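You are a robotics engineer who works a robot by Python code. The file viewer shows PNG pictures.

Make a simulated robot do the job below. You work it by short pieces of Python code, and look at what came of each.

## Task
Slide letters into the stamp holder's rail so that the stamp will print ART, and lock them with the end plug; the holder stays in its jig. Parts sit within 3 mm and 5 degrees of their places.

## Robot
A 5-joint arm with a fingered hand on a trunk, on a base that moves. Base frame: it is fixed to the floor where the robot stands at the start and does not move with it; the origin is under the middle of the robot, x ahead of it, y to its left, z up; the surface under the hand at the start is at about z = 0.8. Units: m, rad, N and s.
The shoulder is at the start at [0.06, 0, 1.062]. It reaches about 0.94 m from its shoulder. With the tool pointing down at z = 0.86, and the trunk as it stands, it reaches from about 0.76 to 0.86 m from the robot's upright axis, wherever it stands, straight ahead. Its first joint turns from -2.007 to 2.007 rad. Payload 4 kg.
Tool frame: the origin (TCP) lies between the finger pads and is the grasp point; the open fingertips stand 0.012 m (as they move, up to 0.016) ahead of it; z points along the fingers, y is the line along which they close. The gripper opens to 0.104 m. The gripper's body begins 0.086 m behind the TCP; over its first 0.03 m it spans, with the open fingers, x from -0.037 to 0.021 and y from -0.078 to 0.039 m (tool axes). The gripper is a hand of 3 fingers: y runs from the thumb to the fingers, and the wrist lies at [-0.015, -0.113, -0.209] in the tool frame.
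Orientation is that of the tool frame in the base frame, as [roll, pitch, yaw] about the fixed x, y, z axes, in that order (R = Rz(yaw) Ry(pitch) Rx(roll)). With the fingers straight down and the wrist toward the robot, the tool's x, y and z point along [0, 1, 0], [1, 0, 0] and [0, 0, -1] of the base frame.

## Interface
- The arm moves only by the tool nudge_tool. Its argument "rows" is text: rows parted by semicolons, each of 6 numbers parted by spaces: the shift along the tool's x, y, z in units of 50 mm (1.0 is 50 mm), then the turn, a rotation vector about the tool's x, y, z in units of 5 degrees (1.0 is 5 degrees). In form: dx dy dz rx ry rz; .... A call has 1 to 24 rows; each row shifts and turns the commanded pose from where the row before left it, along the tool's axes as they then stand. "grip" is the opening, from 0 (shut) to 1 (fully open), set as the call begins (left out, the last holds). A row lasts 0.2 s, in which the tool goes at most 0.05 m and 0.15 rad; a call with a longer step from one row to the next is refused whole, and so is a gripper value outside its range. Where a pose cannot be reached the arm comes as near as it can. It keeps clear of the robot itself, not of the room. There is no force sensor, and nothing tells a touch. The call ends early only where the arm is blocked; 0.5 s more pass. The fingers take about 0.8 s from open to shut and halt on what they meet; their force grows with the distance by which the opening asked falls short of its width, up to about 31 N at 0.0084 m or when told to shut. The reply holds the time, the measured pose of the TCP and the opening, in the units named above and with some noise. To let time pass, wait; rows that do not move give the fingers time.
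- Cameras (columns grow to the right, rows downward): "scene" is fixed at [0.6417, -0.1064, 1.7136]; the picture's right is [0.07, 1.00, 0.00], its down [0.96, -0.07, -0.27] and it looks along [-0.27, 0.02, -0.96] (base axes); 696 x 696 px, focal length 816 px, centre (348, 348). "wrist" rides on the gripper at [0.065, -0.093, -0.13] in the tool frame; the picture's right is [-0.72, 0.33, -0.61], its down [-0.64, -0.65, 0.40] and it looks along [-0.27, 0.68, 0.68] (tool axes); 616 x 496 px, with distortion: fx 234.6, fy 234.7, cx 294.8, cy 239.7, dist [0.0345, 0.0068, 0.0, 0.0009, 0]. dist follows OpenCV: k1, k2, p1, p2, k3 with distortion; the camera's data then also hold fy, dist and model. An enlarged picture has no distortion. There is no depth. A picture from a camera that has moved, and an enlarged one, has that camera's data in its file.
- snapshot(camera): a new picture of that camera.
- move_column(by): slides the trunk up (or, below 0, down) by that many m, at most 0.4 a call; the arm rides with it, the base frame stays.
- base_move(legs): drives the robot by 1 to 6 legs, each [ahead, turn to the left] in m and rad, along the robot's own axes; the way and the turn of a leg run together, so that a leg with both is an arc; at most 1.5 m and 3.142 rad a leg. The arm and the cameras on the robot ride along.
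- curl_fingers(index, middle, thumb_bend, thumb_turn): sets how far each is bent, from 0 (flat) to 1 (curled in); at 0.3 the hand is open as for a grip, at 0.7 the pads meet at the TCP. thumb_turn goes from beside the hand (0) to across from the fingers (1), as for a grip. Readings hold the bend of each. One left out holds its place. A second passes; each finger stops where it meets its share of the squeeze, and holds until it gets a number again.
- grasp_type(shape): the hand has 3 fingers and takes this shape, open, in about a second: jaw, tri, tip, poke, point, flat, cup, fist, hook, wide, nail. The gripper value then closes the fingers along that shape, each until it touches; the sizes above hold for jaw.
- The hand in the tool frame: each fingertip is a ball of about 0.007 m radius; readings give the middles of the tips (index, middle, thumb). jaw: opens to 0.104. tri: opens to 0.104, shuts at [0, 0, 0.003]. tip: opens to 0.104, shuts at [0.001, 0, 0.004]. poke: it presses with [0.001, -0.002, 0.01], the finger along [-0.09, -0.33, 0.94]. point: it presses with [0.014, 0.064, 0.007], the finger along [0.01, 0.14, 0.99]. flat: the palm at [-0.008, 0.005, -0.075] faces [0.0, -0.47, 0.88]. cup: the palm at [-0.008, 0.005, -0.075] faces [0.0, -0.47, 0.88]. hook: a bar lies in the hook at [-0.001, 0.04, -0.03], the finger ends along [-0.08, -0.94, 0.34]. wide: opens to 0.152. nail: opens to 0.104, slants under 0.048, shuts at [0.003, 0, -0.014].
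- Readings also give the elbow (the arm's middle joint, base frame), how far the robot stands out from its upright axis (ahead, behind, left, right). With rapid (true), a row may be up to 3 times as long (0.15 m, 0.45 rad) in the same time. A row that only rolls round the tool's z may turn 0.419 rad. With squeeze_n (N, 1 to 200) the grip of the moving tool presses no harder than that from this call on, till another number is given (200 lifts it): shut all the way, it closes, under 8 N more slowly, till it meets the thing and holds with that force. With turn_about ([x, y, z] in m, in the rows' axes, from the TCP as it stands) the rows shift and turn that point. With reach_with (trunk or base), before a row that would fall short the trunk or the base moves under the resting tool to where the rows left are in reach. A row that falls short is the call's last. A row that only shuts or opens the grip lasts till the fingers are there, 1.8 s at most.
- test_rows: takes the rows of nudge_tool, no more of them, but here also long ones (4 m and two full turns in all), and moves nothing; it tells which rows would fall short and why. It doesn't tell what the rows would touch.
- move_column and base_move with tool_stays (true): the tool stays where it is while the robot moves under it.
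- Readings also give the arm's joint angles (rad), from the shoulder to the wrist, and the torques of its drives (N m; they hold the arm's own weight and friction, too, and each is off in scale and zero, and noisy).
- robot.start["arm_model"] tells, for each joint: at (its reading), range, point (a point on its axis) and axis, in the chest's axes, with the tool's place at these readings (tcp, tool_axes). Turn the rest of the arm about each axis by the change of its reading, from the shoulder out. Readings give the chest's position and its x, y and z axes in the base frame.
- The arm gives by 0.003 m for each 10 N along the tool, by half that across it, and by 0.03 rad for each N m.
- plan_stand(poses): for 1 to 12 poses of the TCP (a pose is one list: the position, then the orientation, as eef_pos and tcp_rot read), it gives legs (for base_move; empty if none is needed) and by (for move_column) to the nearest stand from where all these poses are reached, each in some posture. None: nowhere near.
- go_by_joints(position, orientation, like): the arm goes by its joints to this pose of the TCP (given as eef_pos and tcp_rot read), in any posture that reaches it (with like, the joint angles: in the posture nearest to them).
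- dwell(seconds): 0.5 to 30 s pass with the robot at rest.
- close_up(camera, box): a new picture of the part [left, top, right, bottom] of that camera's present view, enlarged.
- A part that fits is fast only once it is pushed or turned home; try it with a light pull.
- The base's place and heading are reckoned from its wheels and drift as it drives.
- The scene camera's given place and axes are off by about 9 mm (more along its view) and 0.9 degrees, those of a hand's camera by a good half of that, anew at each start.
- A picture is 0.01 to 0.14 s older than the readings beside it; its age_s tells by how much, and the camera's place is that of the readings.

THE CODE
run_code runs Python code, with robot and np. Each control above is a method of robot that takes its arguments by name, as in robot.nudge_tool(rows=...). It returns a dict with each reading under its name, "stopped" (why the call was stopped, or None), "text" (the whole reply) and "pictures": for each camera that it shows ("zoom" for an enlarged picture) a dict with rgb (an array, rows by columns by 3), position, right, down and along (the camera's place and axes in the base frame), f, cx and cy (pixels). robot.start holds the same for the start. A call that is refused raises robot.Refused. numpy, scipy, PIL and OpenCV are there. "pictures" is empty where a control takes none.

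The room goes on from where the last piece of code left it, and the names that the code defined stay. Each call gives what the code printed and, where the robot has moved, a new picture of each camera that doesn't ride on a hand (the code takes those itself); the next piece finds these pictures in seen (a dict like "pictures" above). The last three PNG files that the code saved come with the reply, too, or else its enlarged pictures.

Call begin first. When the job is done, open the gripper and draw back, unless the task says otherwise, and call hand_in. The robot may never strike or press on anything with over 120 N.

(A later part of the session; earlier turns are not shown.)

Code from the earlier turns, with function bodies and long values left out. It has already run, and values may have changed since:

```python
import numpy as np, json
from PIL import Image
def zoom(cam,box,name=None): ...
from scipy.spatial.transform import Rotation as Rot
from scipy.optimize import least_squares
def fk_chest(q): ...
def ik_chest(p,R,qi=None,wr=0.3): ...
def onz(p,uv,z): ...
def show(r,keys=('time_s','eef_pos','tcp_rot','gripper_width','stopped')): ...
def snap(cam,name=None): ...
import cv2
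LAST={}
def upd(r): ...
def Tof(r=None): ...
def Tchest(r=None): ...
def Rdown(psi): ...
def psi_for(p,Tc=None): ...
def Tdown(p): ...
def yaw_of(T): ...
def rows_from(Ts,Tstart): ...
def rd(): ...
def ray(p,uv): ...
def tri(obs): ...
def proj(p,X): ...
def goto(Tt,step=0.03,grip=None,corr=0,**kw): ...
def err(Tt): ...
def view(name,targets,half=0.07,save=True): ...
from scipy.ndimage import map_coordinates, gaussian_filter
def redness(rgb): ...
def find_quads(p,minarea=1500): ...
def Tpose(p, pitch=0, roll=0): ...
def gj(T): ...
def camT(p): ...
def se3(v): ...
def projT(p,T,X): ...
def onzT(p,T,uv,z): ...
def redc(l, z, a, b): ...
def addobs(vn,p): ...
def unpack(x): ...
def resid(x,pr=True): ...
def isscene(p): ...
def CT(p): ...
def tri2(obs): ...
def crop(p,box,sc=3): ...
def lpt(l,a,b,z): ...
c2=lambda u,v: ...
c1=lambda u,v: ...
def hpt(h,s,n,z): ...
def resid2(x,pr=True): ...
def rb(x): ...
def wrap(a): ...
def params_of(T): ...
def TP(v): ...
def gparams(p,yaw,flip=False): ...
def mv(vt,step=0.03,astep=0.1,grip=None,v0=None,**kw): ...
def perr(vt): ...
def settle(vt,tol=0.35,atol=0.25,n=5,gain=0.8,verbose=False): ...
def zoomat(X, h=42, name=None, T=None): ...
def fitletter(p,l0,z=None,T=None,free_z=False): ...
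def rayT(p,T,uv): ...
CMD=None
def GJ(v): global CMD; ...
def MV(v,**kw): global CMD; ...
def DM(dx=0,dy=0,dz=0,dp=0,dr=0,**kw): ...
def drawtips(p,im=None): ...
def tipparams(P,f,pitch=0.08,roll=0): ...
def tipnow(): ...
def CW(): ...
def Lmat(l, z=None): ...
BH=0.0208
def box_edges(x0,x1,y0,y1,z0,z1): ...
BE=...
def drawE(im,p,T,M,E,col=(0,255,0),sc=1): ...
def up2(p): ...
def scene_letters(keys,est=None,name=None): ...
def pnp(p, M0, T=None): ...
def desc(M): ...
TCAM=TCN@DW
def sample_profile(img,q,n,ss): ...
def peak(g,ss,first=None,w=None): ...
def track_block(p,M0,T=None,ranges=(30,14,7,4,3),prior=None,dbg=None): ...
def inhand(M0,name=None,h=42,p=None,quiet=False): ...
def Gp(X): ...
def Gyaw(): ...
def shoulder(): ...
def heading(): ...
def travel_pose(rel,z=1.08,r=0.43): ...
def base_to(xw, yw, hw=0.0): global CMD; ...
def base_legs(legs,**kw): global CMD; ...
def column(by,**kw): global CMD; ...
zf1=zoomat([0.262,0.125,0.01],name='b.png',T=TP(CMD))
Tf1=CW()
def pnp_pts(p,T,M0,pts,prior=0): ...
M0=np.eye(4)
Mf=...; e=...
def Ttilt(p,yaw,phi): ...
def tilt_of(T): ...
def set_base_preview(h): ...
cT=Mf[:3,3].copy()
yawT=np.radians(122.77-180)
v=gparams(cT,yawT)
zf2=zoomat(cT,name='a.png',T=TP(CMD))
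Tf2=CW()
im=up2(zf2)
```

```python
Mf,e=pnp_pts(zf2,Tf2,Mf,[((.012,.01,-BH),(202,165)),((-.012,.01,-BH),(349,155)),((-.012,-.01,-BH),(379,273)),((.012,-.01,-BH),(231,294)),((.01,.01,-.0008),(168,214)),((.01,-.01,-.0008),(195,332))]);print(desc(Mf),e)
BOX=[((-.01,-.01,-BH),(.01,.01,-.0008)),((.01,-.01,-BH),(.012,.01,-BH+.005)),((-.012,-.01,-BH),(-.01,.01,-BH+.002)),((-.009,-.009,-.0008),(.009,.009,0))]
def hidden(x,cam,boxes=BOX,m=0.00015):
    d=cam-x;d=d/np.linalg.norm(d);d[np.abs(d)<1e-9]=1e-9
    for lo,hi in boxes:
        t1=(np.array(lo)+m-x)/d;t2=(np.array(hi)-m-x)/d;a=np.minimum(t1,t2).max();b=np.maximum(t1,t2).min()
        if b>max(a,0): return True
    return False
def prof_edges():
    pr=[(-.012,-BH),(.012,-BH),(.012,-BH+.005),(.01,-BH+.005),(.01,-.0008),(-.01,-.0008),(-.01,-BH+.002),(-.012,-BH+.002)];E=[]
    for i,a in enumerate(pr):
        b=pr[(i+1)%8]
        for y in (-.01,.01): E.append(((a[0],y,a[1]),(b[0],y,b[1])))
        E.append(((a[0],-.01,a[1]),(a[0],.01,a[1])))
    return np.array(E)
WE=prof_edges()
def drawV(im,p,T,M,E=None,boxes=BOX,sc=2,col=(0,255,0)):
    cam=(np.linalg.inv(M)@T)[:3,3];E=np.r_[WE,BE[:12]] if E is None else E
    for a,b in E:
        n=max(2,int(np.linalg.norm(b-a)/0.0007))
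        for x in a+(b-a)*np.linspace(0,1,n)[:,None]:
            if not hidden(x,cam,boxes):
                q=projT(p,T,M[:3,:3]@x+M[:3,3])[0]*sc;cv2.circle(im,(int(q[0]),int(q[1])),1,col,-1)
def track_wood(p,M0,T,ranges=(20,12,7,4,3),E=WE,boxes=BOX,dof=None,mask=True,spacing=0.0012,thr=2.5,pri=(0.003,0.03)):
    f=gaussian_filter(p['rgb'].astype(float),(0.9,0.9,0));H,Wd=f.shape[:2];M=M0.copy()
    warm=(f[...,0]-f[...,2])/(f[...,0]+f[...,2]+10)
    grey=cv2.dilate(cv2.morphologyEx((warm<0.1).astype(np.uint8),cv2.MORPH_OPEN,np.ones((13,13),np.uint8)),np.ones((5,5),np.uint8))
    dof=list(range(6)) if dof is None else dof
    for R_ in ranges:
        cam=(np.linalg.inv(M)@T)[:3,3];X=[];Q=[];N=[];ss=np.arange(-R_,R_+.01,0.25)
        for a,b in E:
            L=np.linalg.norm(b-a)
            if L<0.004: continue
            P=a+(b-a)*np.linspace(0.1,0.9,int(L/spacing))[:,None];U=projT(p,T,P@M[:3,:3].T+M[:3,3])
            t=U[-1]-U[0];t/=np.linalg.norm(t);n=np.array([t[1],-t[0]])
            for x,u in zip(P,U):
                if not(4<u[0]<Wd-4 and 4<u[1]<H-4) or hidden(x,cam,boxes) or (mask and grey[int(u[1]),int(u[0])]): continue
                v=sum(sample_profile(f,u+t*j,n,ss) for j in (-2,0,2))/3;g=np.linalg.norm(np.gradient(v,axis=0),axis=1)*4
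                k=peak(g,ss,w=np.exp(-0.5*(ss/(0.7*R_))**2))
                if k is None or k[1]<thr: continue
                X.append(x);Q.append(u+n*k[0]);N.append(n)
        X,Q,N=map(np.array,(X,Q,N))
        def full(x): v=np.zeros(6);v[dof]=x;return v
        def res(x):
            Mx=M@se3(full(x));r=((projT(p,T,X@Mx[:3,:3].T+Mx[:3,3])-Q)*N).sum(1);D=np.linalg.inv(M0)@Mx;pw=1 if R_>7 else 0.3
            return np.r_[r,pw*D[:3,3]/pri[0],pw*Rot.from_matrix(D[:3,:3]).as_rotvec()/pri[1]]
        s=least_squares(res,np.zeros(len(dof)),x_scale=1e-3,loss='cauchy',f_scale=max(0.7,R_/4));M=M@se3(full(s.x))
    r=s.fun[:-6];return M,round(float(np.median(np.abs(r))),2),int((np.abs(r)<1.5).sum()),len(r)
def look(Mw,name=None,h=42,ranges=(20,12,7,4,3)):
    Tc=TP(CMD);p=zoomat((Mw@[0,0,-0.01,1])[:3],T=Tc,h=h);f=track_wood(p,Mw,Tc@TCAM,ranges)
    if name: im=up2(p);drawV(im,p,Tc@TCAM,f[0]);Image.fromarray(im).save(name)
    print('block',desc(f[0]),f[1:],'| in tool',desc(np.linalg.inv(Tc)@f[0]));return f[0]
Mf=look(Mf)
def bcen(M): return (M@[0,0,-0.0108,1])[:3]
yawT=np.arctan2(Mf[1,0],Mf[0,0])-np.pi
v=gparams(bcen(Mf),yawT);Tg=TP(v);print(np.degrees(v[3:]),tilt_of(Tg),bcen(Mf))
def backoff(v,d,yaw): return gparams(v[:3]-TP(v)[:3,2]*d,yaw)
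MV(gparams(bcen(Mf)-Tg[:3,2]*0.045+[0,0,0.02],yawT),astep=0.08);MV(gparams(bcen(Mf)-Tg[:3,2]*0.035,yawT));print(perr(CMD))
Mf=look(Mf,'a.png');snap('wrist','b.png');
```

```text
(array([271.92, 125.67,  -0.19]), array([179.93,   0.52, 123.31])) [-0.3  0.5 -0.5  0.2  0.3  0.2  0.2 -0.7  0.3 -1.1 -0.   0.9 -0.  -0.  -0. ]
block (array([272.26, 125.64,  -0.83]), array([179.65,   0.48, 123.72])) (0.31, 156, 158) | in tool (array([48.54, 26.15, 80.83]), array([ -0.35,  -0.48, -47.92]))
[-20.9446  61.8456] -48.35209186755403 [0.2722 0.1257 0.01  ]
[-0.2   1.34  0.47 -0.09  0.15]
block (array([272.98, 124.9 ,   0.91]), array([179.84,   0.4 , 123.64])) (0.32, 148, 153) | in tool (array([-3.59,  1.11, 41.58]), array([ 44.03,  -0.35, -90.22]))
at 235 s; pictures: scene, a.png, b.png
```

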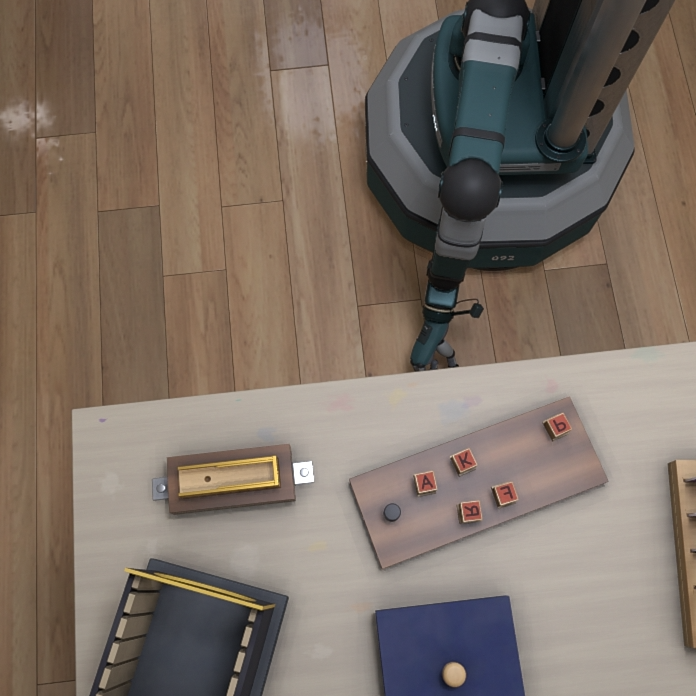

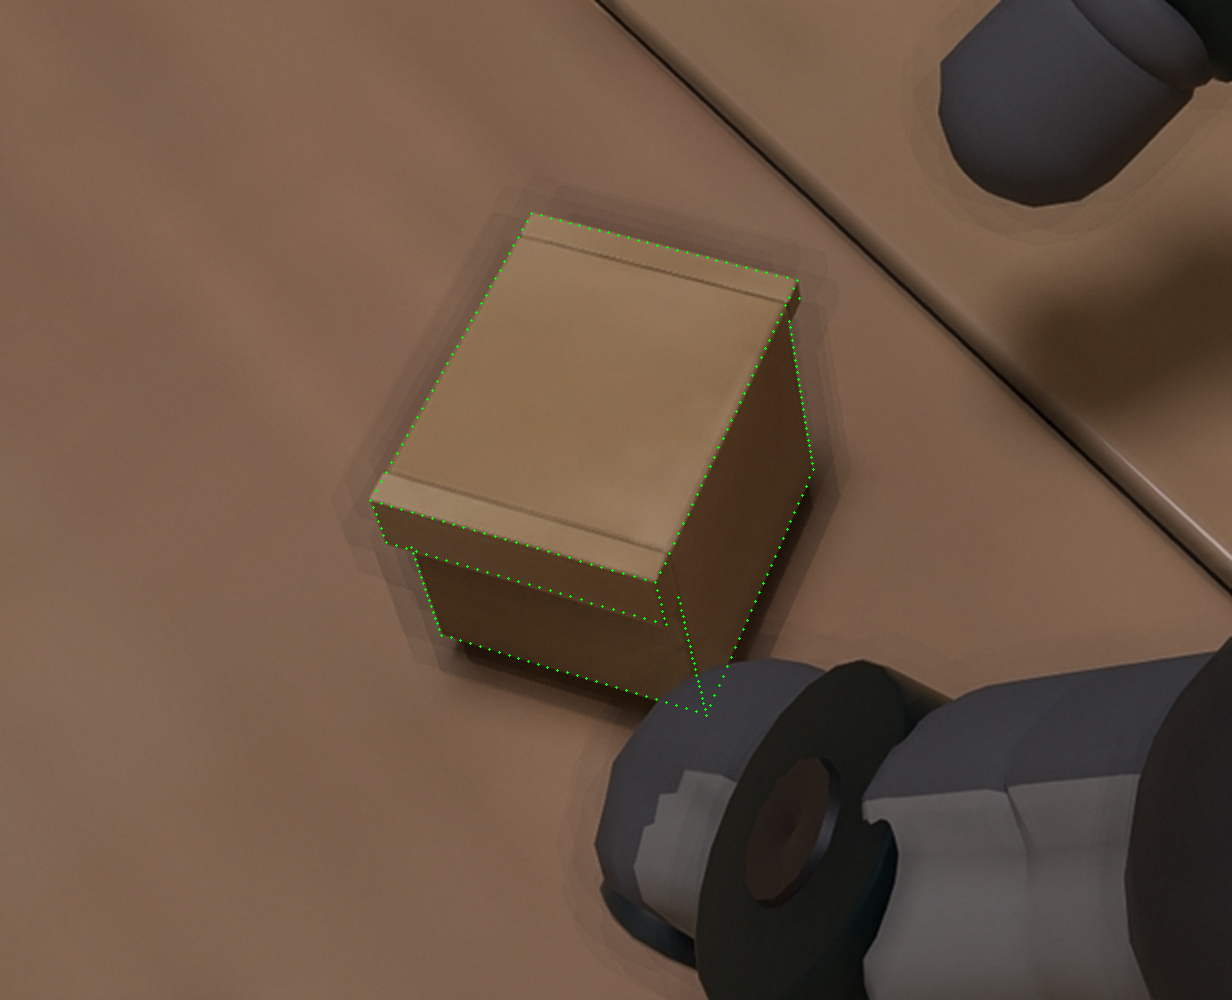

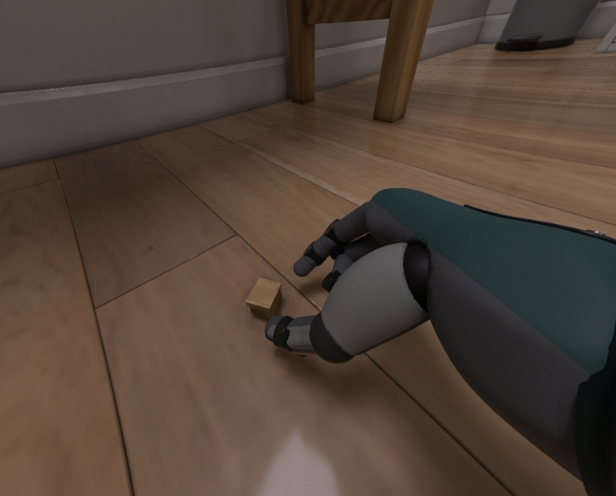

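```python
PC=np.array([0,-0.001,0.0035])
def gparams_tip(P,yaw,flip=False,pc=PC):
    p=np.array(P,float)
    for i in range(5): v=gparams(p,yaw,flip);p=np.array(P)-TP(v)[:3,:3]@pc
    return gparams(p,yaw,flip)
def grip(g,**kw):
    r=upd(robot.nudge_tool(rows='0 0 0 0 0 0',grip=g,**kw));rd();print('grip',LAST['gripper_width'],LAST['fingertips'],LAST['bend']);return r
yawT=np.arctan2(Mf[1,0],Mf[0,0])-np.pi
zt=Tg[:3,2];hz=np.r_[zt[:2],0]/np.linalg.norm(zt[:2])
P=bcen(Mf)-hz*0.0015+[0,0,-0.0005];v=gparams_tip(P,yawT);MV(v,step=0.006);print(perr(CMD))
Mf=look(Mf,'a.png')
grip(0.0,squeeze_n=5)
Mf=look(Mf);MH=np.linalg.inv(TP(CMD))@Mf
DM(dz=0.006,step=0.003)
def held(name=None):
    global MH
    Mw=look(TP(CMD)@MH,name);MH=np.linalg.inv(TP(CMD))@Mw;print('   w',LAST['gripper_width'],LAST['fingertips'][0],LAST['fingertips'][2]);return Mw
held()
for i in range(3):
    upd(robot.dwell(seconds=10));held('b.png')
```

```text
[ 0.93 -0.25  0.33  0.02 -0.16]
block (array([271.43, 125.62,   0.59]), array([179.74,   0.19, 123.76])) (0.32, 144, 156) | in tool (array([-7.41, -2.39, 11.13]), array([ 47.31,  -0.04, -90.22]))
grip 0.013 [[0.0007, 0.0147, 0.0041], [-0.0106, -0.0029, -0.0554], [0.0003, -0.0159, 0.0024]] [0.63, 0.98, 0.65, 1.0]
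block (array([273.3 , 123.39,   0.47]), array([179.91,  -0.12, 124.53])) (0.17, 97, 101) | in tool (array([-7.28,  0.51, 11.45]), array([ 47.48,   0.74, -90.51]))
block (array([273.27, 123.32,   6.38]), array([-179.6 ,   -0.3 ,  124.65])) (0.2, 98, 101) | in tool (array([-7.39,  0.55, 11.47]), array([ 47.98,   0.95, -90.47]))
   w 0.0129 [0.0007, 0.0147, 0.0041] [0.0003, -0.0159, 0.0024]
block (array([273.2 , 123.13,   6.25]), array([-179.46,    0.22,  125.32])) (0.19, 99, 102) | in tool (array([-7.59,  0.67, 11.43]), array([ 48.1 ,   1.09, -91.3 ]))
   w 0.0129 [0.0007, 0.0147, 0.0041] [0.0003, -0.0159, 0.0024]
block (array([273.62, 122.63,   6.21]), array([-179.45,   -0.38,  125.12])) (0.18, 98, 101) | in tool (array([-7.58,  1.32, 11.51]), array([ 48.12,   1.35, -90.71]))
   w 0.0126 [0.0007, 0.0147, 0.0041] [-0.0001, -0.0151, 0.0032]
block (array([273.62, 122.63,   6.2 ]), array([-179.47,   -0.38,  125.09])) (0.18, 99, 103) | in tool (array([-7.58,  1.32, 11.51]), array([ 48.1 ,   1.33, -90.71]))
   w 0.0126 [0.0007, 0.0147, 0.0041] [-0.0001, -0.0151, 0.0032]
at 270 s; pictures: scene, a.png, b.png
```

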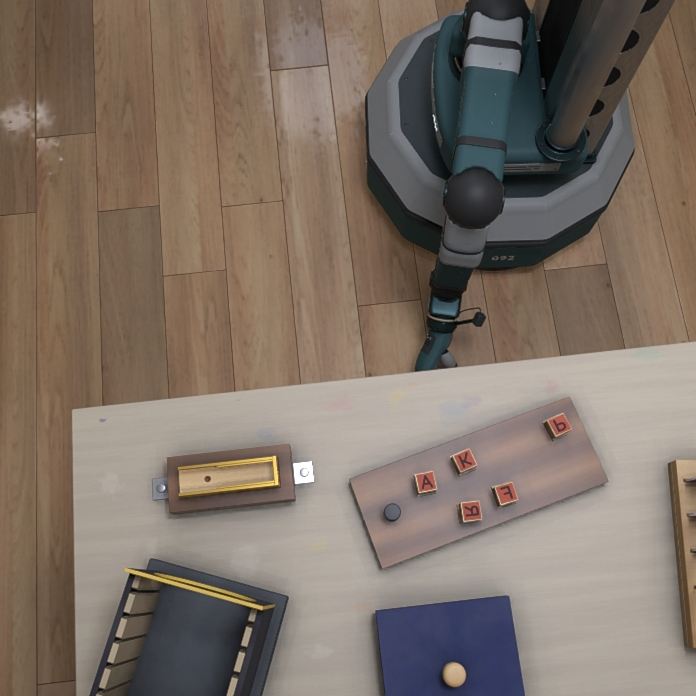

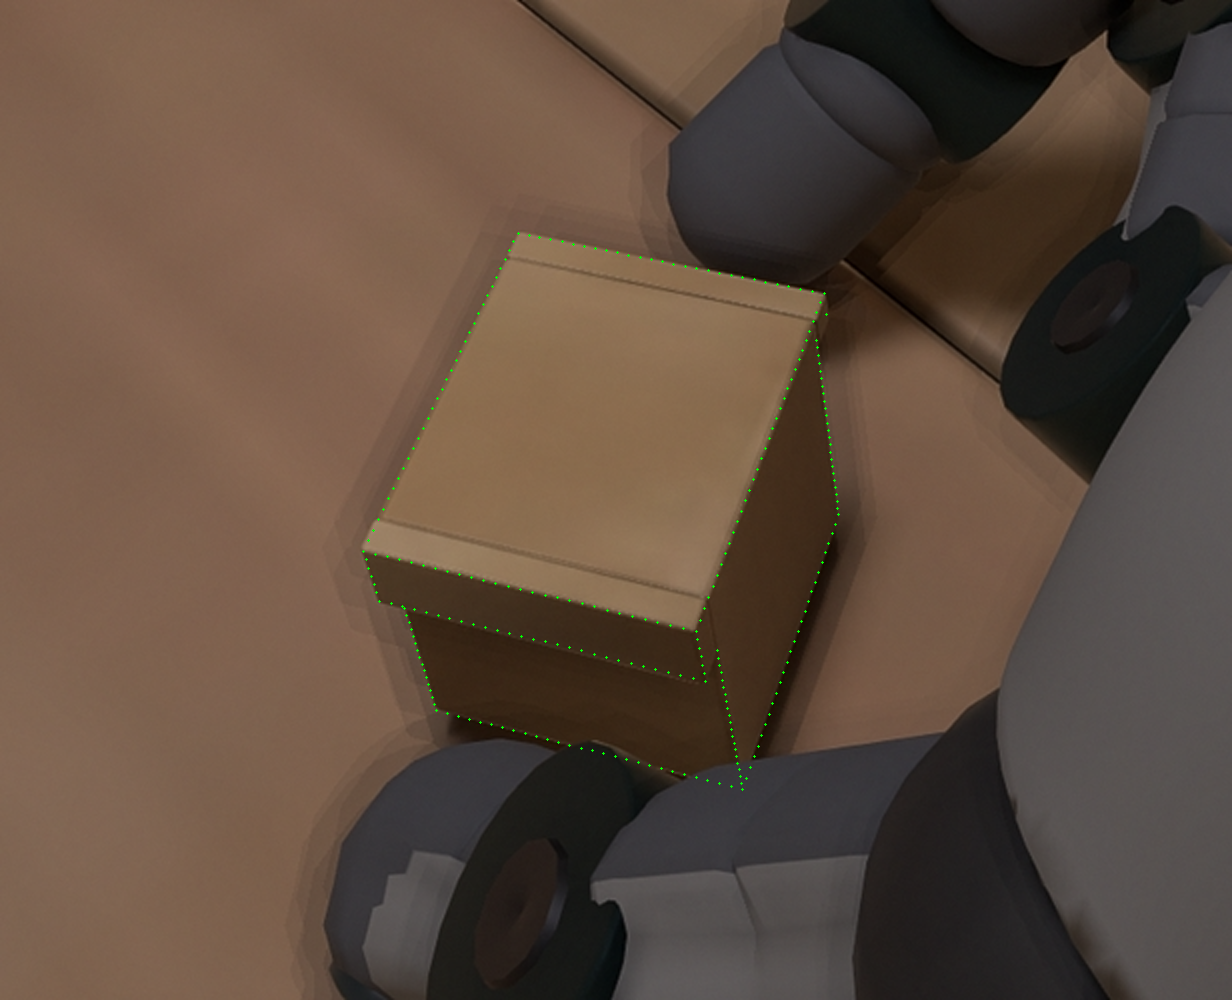

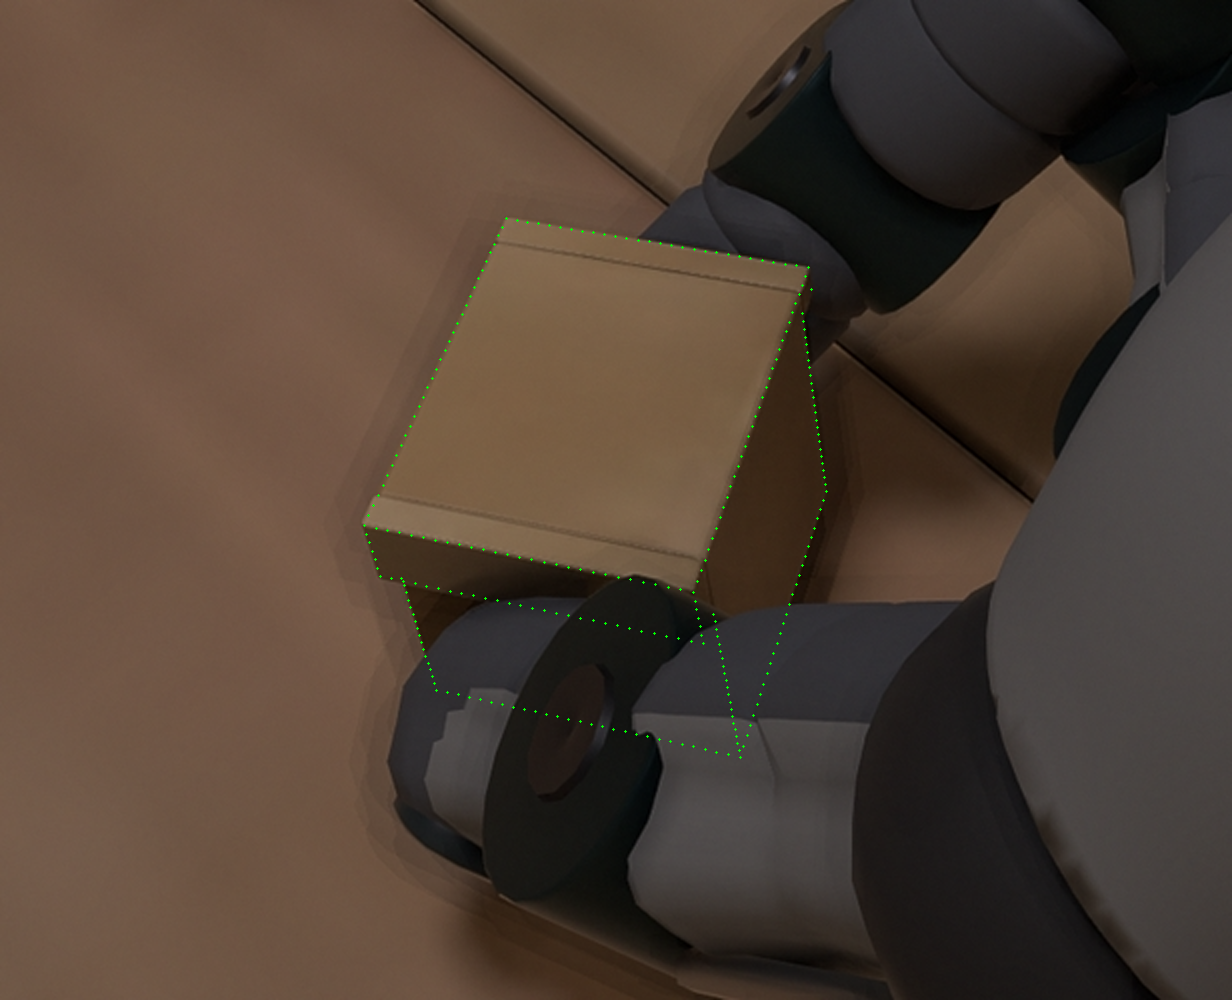

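```python
DM(dz=0.012,step=0.004)
base_legs([[0,-0.3],[0.03,0],[0,0.3]]);held()
print(perr(CMD))
# roll through to the opposite tilt, closing line kept level
def level_params(p,roll):
    s=least_squares(lambda x:[Tpose(p,x[0],roll)[2,1]],[0.0]);return np.r_[p,s.x[0],roll]
p_=CMD[:3].copy();p_[2]=0.04;p_[:2]=[0.22,0.05]
MV(level_params(p_,CMD[4]),step=0.02)
for ro in np.linspace(CMD[4],-0.95,9)[1:]: MV(level_params(p_,ro),astep=0.1)
Mw=held('a.png');print(Mw[:3,:3],tilt_of(TP(CMD)),perr(CMD))
```

```text
None [-0.2766, 0.2296, -1.595] [-0.2784, 0.2292, 0.5027] -1.601
block (array([262.57,  93.56,  20.1 ]), array([-179.44,   -0.52,  125.03])) (0.24, 98, 102) | in tool (array([-7.58,  1.42, 11.67]), array([ 48.13,   1.48, -90.64]))
   w 0.0125 [0.0007, 0.0147, 0.0041] [-0.0001, -0.0151, 0.0032]
[ 0.64  0.28 -2.87 -0.02 -0.2 ]
block (array([226.51,  39.76,  35.49]), array([ -92.26,   -2.56, -151.38])) (0.3, 108, 115) | in tool (array([-6.37,  0.67, 11.25]), array([ 47.62,   2.41, -91.11]))
   w 0.0113 [0.0007, 0.0155, 0.0053] [0.0003, -0.0149, 0.003]
[[-0.8769 -0.058   0.4771]
 [-0.4786  0.0133 -0.878 ]
 [ 0.0446 -0.9982 -0.0394]] 40.081111755462544 [ 1.2  -0.2  -2.    0.07 -0.03]
at 284 s; pictures: scene, a.png
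```

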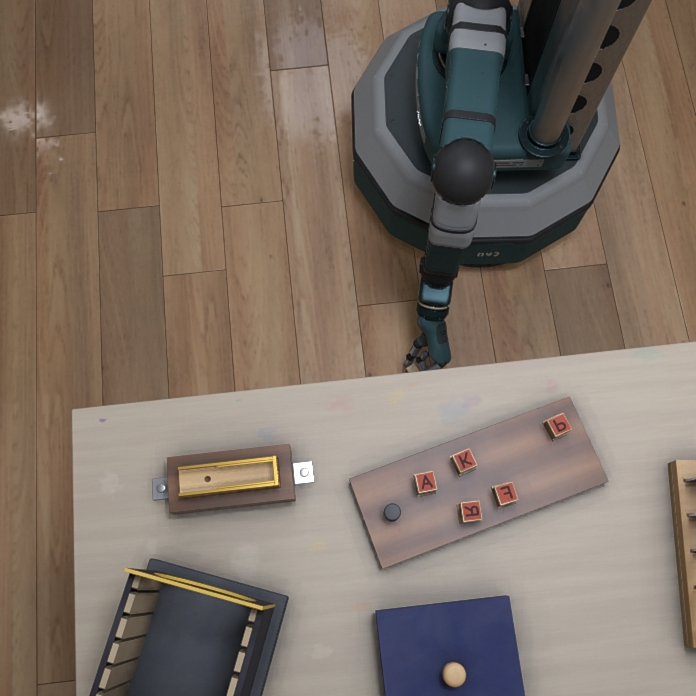

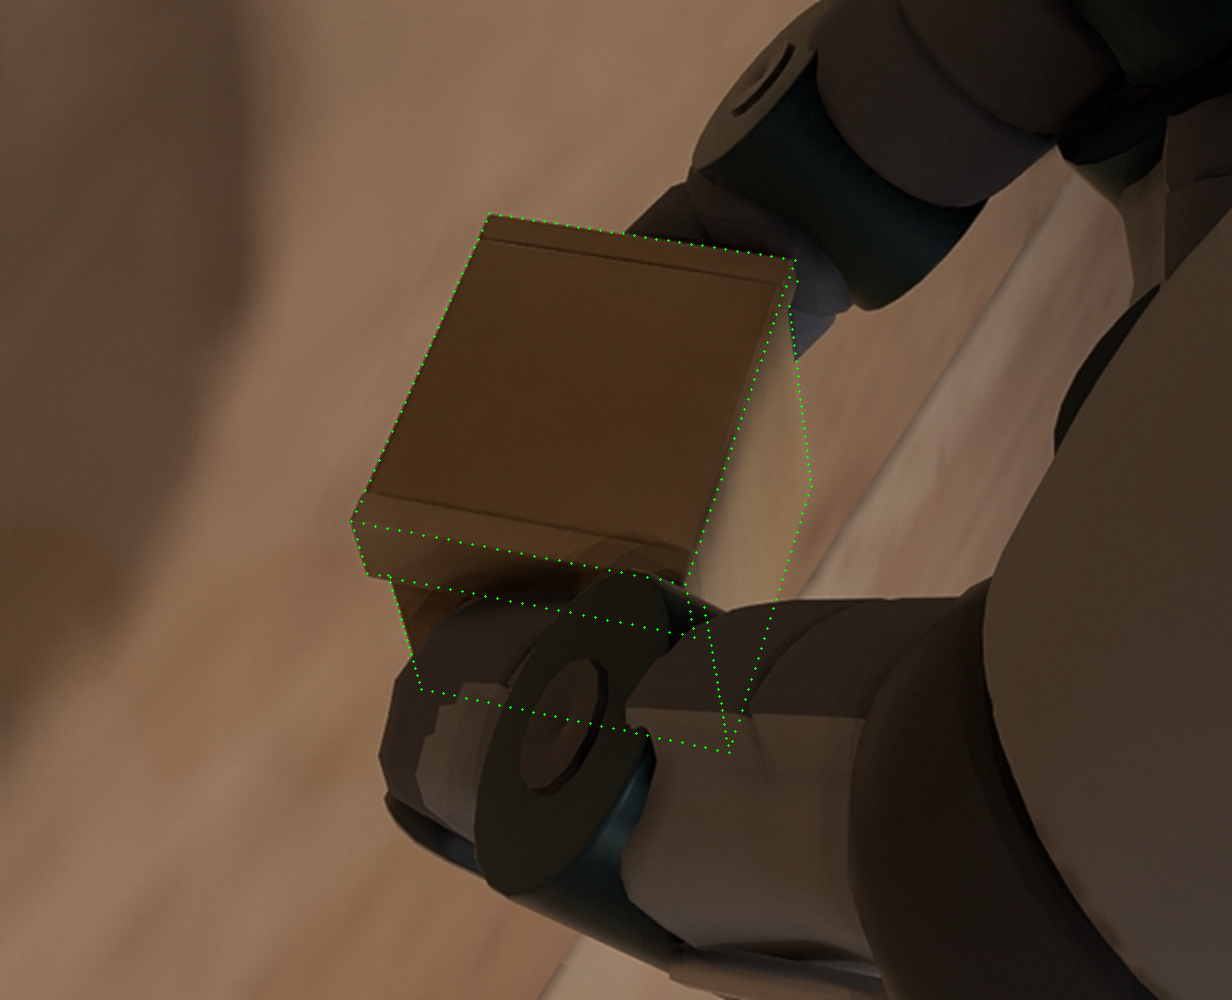

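```python
def solve_place(P,Mh,up,x0,pb=np.array([0,0,-0.0108])):
    # pose parameters that put block point pb at P with the block's axis 'up' vertical
    def f(x):
        M=TP(x)@Mh;u=M[:3,:3]@up
        return np.r_[(M@np.r_[pb,1])[:3]-P,0.1*(u-[0,0,1])]
    s=least_squares(f,np.r_[P,x0]);return s.x
def qof(v,qi=None):
    T=np.linalg.inv(Tchest())@TP(v)
    if qi is None:
        qi=np.array(LAST['joint angles']);qi[6]=np.clip(v[4],-2.9,2.9);qi[0]=-np.arctan2(T[1,3],T[0,3]-0.06)
    q,e=ik_chest(T[:3,3],T[:3,:3],qi);return np.round(q,2),round(float(np.linalg.norm(e)),4)
s_=shoulder()
for r_ in (0.36,0.39,0.42,0.45):
    a=np.radians(-55);P=np.array([s_[0]+r_*np.cos(a),s_[1]+r_*np.sin(a),0.012])
    v=solve_place(P,MH,np.array([0,-1,0.]),[1.6,2.2]);print(r_,np.round(v,3),qof(v),np.round((TP(v)@TCAM)[:3,3],3),np.linalg.norm(P[:2]-Tchest()[:2,3]))
print(CMD,qof(CMD),LAST['joint angles'])
```

```text
0.36 [-0.073 -0.127  0.016  1.619  2.19 ] (array([-0.58,  1.55,  0.  ,  1.11,  0.  ,  1.45,  2.19]), 0.0) [-0.027 -0.288  0.06 ] 0.4096398375332713
0.39 [-0.056 -0.152  0.016  1.619  2.19 ] (array([-0.59,  1.62,  0.  ,  0.92,  0.  ,  1.57,  2.19]), 0.0) [-0.009 -0.312  0.06 ] 0.43953217121784766
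0.42 [-0.039 -0.177  0.016  1.619  2.19 ] (array([-0.59,  1.74,  0.  ,  0.66,  0.  ,  1.72,  2.19]), 0.0) [ 0.008 -0.337  0.06 ] 0.4694382414936663
0.45 [-0.022 -0.201  0.016  1.619  2.19 ] (array([-0.6 ,  1.94,  0.  ,  0.21,  0.  ,  1.95,  2.19]), 0.0076) [ 0.026 -0.361  0.06 ] 0.49935558034115946
[ 0.22    0.05    0.04   -0.2676 -0.95  ] (array([-1.41,  1.27,  0.  ,  1.94,  0.  , -0.98, -0.95]), 0.0) [-1.407, 1.274, 0.0, 1.934, 0.0, -0.979, -0.949]
at 284 s; pictures: none, as the robot has not moved
```

```python
a=np.radians(-55);e_=np.array([np.cos(a),np.sin(a),0]);s0=np.r_[s_[:2],0]
MV(np.r_[CMD[:2],0.07,CMD[3:]],step=0.015)
MV(np.r_[s0+0.53*e_+[0,0,0.07],CMD[3:]],step=0.025)
P=s0+0.375*e_+[0,0,0.06];v=solve_place(P,MH,np.array([0,-1,0.]),[1.6,2.2])
for s__ in np.linspace(0,1,6): print(qof(CMD+(v-CMD)*s__))
MV(v,astep=0.11);print(perr(CMD),LAST['joint angles']);Mw=held()
P[2]=0.02;v=solve_place(P,MH,np.array([0,-1,0.]),CMD[3:]);MV(v,step=0.01);print(perr(CMD));Mw=held('a.png');snap('wrist','b.png');
```

```text
(array([-0.68,  1.19,  0.  ,  1.96,  0.  , -0.92, -0.95]), 0.0)
(array([-0.64,  1.07,  0.  ,  1.9 ,  0.  , -0.37, -0.32]), 0.0)
(array([-0.59,  1.08,  0.  ,  1.76,  0.  ,  0.15,  0.31]), 0.0)
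(array([-0.56,  1.15,  0.  ,  1.6 ,  0.  ,  0.61,  0.93]), 0.0)
(array([-0.55,  1.26,  0.  ,  1.42,  0.  ,  1.06,  1.56]), 0.0)
(array([-0.59,  1.44,  0.  ,  1.18,  0.  ,  1.5 ,  2.19]), 0.0)
[ 0.76  0.77 -0.99  0.05 -0.09] [-0.586, 1.435, 0.0, 1.182, 0.0, 1.497, 2.19]
block (array([ -61.48, -126.69,   60.55]), array([-88.26,   0.68, -18.25])) (0.27, 113, 124) | in tool (array([-7.51,  0.71, 11.56]), array([ 49.37,   1.87, -90.69]))
   w 0.0121 [0.0008, 0.0146, 0.0043] [0.0002, -0.016, 0.0036]
[ 0.8   1.56 -1.16  0.03  0.42]
block (array([ -61.68, -127.68,   20.  ]), array([-89.97,  -0.18, -18.81])) (0.28, 115, 122) | in tool (array([-7.55,  0.75, 11.59]), array([ 49.4 ,   1.94, -90.88]))
   w 0.0121 [0.0008, 0.0146, 0.0043] [0.0002, -0.016, 0.0036]
at 301 s; pictures: scene, a.png, b.png
```

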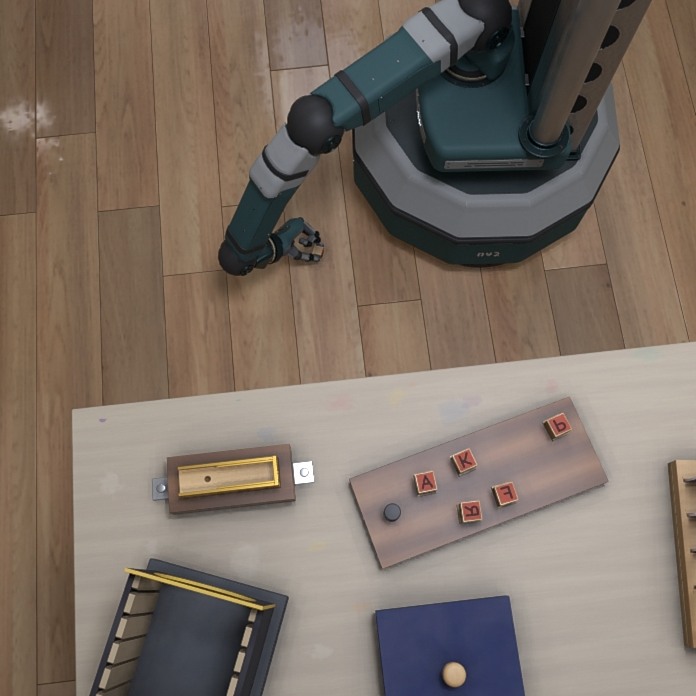

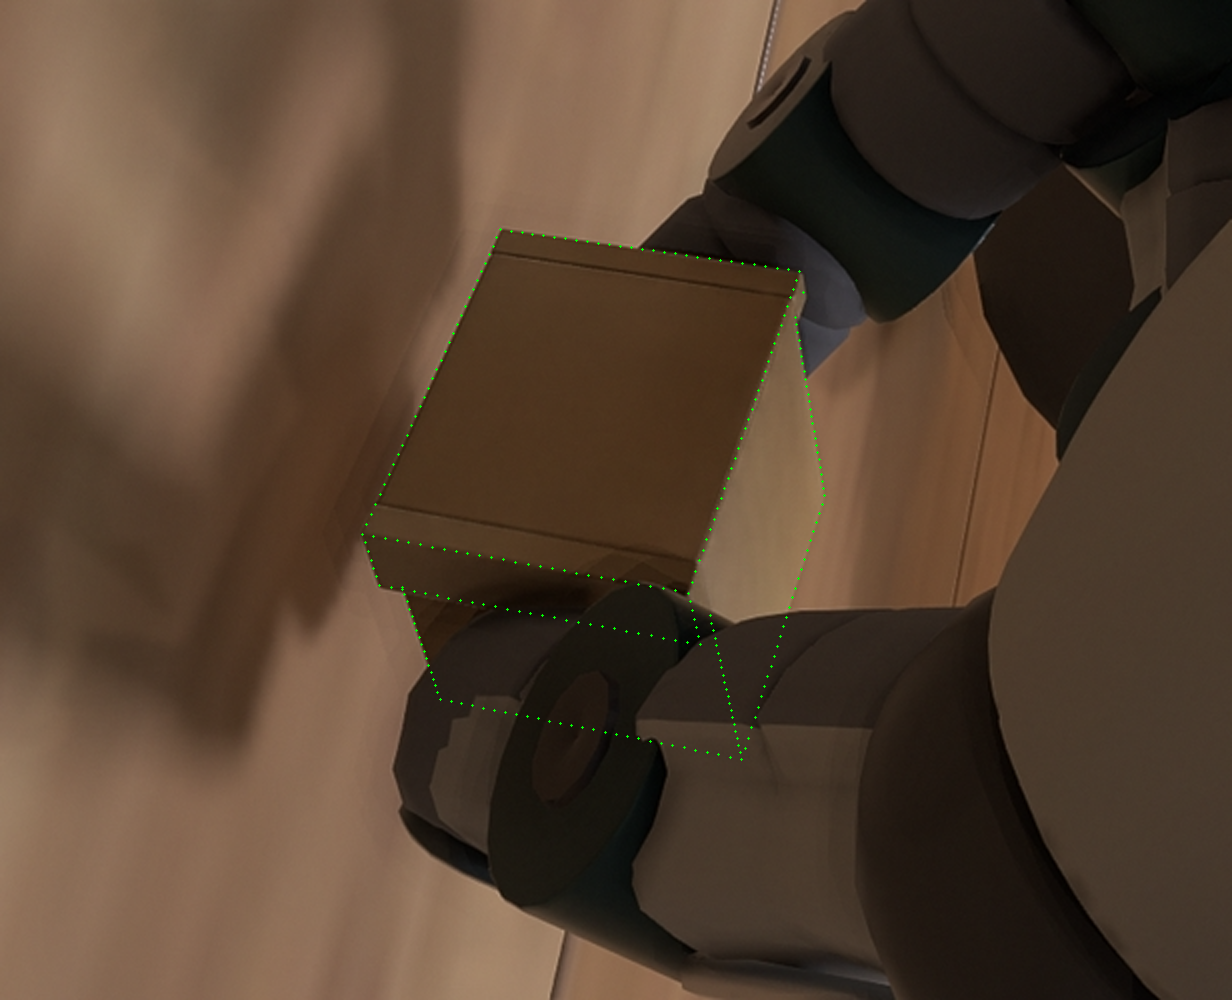

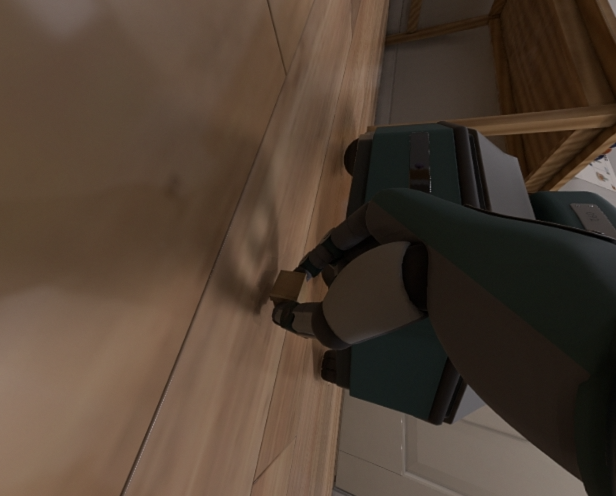

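```python
DM(dz=-0.008,step=0.002);print(perr(CMD));Mw=held()
grip(0.24);grip(0.36)
Mf=look(Mw,'a.png')
v=CMD.copy();v[:3]-=TP(CMD)[:3,2]*0.04;MV(v,step=0.01);Mf=look(Mf,'b.png')
DM(dz=0.06,step=0.02)
```

```text
[1.3  1.26 0.14 0.03 0.44]
block (array([ -61.68, -127.65,   12.02]), array([-89.87,  -0.21, -18.86])) (0.3, 108, 124) | in tool (array([-7.58,  0.76, 11.59]), array([ 49.5 ,   2.  , -90.86]))
   w 0.0121 [0.0008, 0.0146, 0.0043] [0.0002, -0.016, 0.0036]
grip 0.0251 [[-0.0001, 0.02, 0.0039], [-0.0096, -0.0031, -0.0487], [0.0001, -0.0197, 0.0034]] [0.59, 0.94, 0.6, 1.0]
grip 0.0368 [[-0.0005, 0.0263, 0.004], [-0.009, -0.0041, -0.0479], [0.0002, -0.0275, 0.0032]] [0.55, 0.93, 0.56, 1.0]
block (array([ -61.18, -126.62,    9.2 ]), array([-89.99,  -0.72, -23.41])) (0.56, 116, 140) | in tool (array([-6.61,  0.51, 14.47]), array([ 49.54,   5.35, -87.73]))
block (array([ -62.42, -123.55,    9.06]), array([-88.62,   0.75, -24.12])) (0.27, 96, 116) | in tool (array([-8.17,  4.75, 56.17]), array([ 50.87,   2.86, -88.38]))
at 307 s; pictures: scene, a.png, b.png
```

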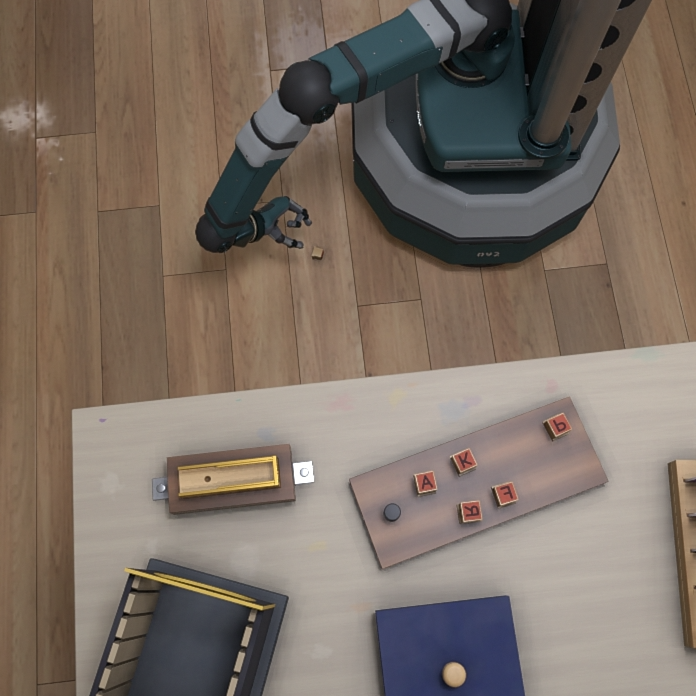

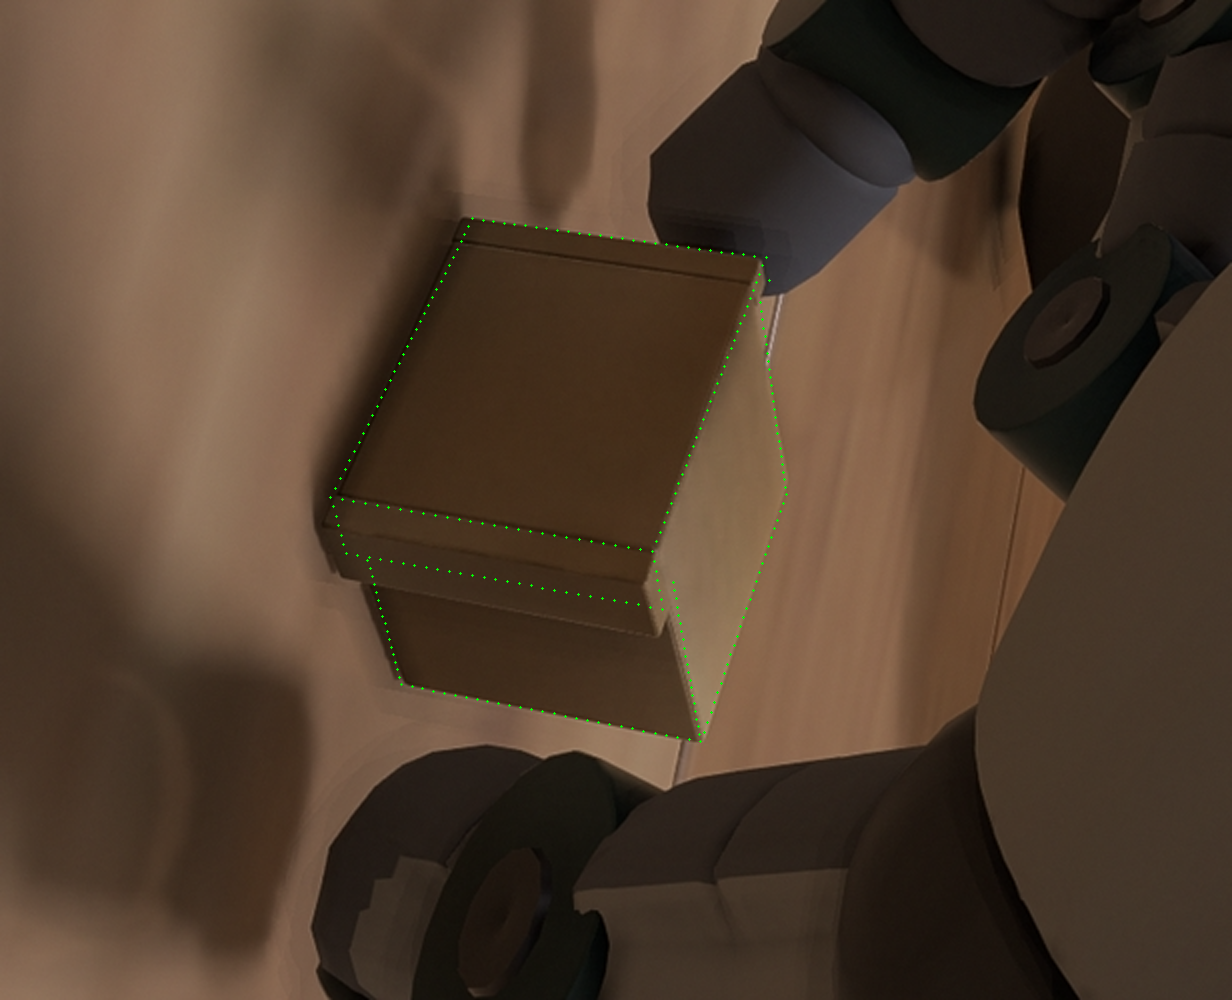

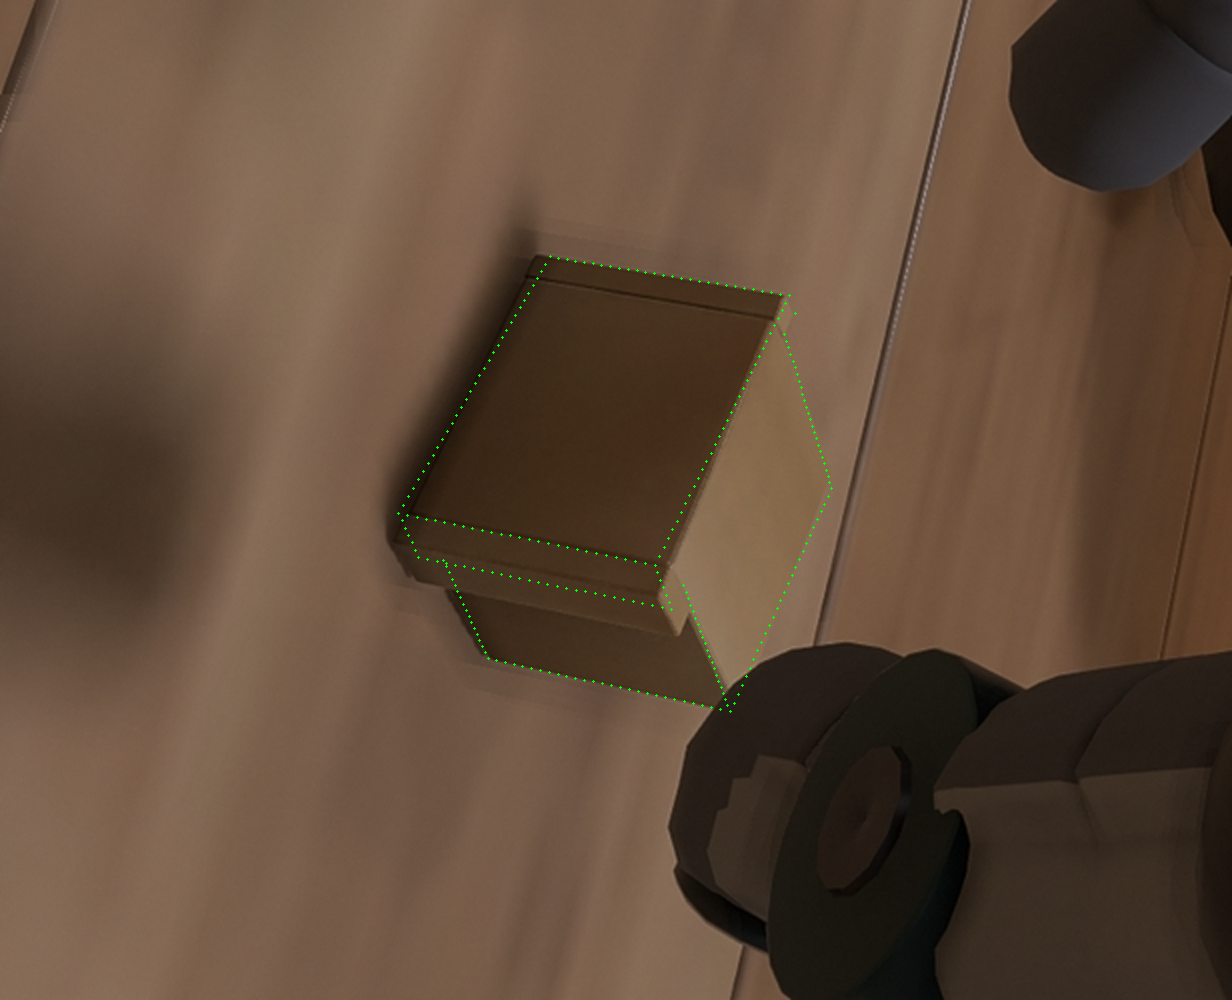

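```python
def track_best(p,M0,T,ranges=(20,12,7,4,3),shifts=(0,0.002),**kw):
    best=None;c=T[:3,:3]
    for d in [np.zeros(3)]+[s*sg*c[:,i] for s in shifts[1:] for i in (0,1) for sg in (1,-1)]:
        M=M0.copy();M[:3,3]+=d
        try: f=track_wood(p,M,T,ranges,**kw)
        except Exception as ex: continue
        if best is None or f[2]-20*f[1]>best[2]-20*best[1]: best=f
    return best
def look(Mw,name=None,h=42,ranges=(20,12,7,4,3),shifts=(0,0.002)):
    Tc=TP(CMD);p=zoomat((Mw@[0,0,-0.01,1])[:3],T=Tc,h=h);f=track_best(p,Mw,Tc@TCAM,ranges,shifts)
    global PL;PL=p
    if name: im=up2(p);drawV(im,p,Tc@TCAM,f[0]);Image.fromarray(im).save(name)
    print('block',desc(f[0]),f[1:],'| in tool',desc(np.linalg.inv(Tc)@f[0]));return f[0]
Mf=Mw.copy();Mf[2,3]=0.01;yawT=np.arctan2(Mf[1,0],Mf[0,0])
MV(np.r_[s0+0.42*e_+[0,0,0.16],CMD[3:]]);MV(np.r_[s0+0.5*e_+[0,0,0.16],0,0],astep=0.13)
for back in (0.08,0.11,0.14,0.17):
    old=LAST['chest position'];LAST['chest position']=list(np.array(old)+[0,back,0]);v=gparams(bcen(Mf),yawT);print(back,tilt_of(TP(v)),qof(v),np.linalg.norm((TP(v)@[-0.015,-0.113,-0.209,1])[:2]-Tchest()[:2,3]));LAST['chest position']=old
```

```text
0.08 38.59118724052678 (array([-0.58,  1.37,  0.  ,  2.05,  0.  , -1.17, -0.92]), 0.0) 0.3314946107905353
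0.11 41.52103920199783 (array([-0.55,  1.38,  0.  ,  1.98,  0.  , -1.15, -0.97]), 0.0) 0.3523958603715104
0.14 44.43067136043055 (array([-0.52,  1.39,  0.  ,  1.91,  0.  , -1.13, -1.02]), 0.0) 0.3737067499634952
0.17 47.33702026883903 (array([-0.5 ,  1.41,  0.  ,  1.83,  0.  , -1.1 , -1.06]), 0.0) 0.39539734623167794
at 316 s; pictures: scene
```

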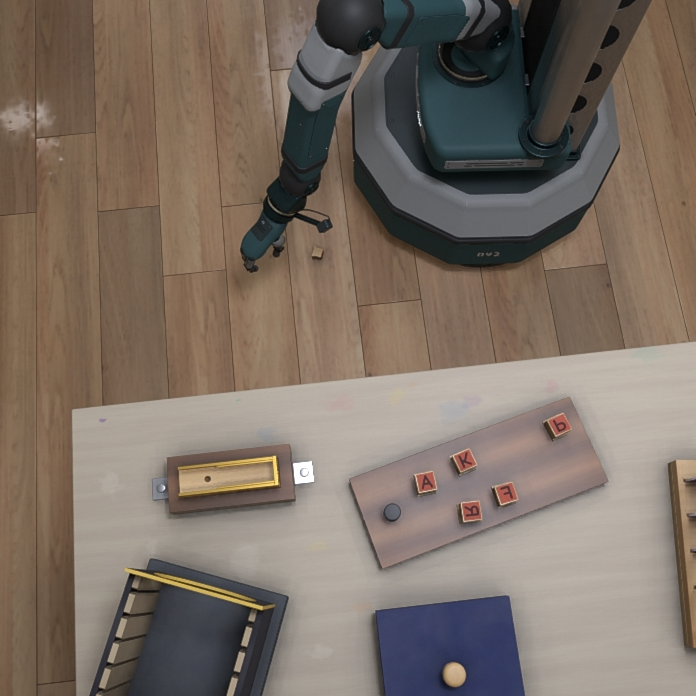

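```python
base_legs([[-0.15,0]])
v=gparams(bcen(Mf),yawT);Tg=TP(v);print(tilt_of(Tg),'cam',(Tg@TCAM)[:3,3],np.linalg.norm((Tg@TCAM)[:2,3]-Tchest()[:2,3]))
GJ(np.r_[bcen(Mf)[:2]+[0.0,-0.02],0.12,0,0]);MV(np.r_[bcen(Mf)[:2]+[-0.01,-0.02],0.07,0,0]);print(perr(CMD))
Mf=look(Mf,'a.png',shifts=(0,0.002,0.004))
```

```text
None [-0.2709, 0.3756, -1.603] [-0.2725, 0.3748, 0.5017] -1.602
46.067821670375906 cam [-0.1048  0.0255  0.0494] 0.3874415477761604
[ 0.67  0.07  1.1  -0.03  0.05]
block (array([ -60.81, -129.2 ,    8.89]), array([-90.07,   0.27, -18.06])) (0.32, 175, 177) | in tool (array([ 23.75, -21.55,  61.11]), array([89.93, -0.27, 39.24]))
at 319 s; pictures: scene, a.png
```

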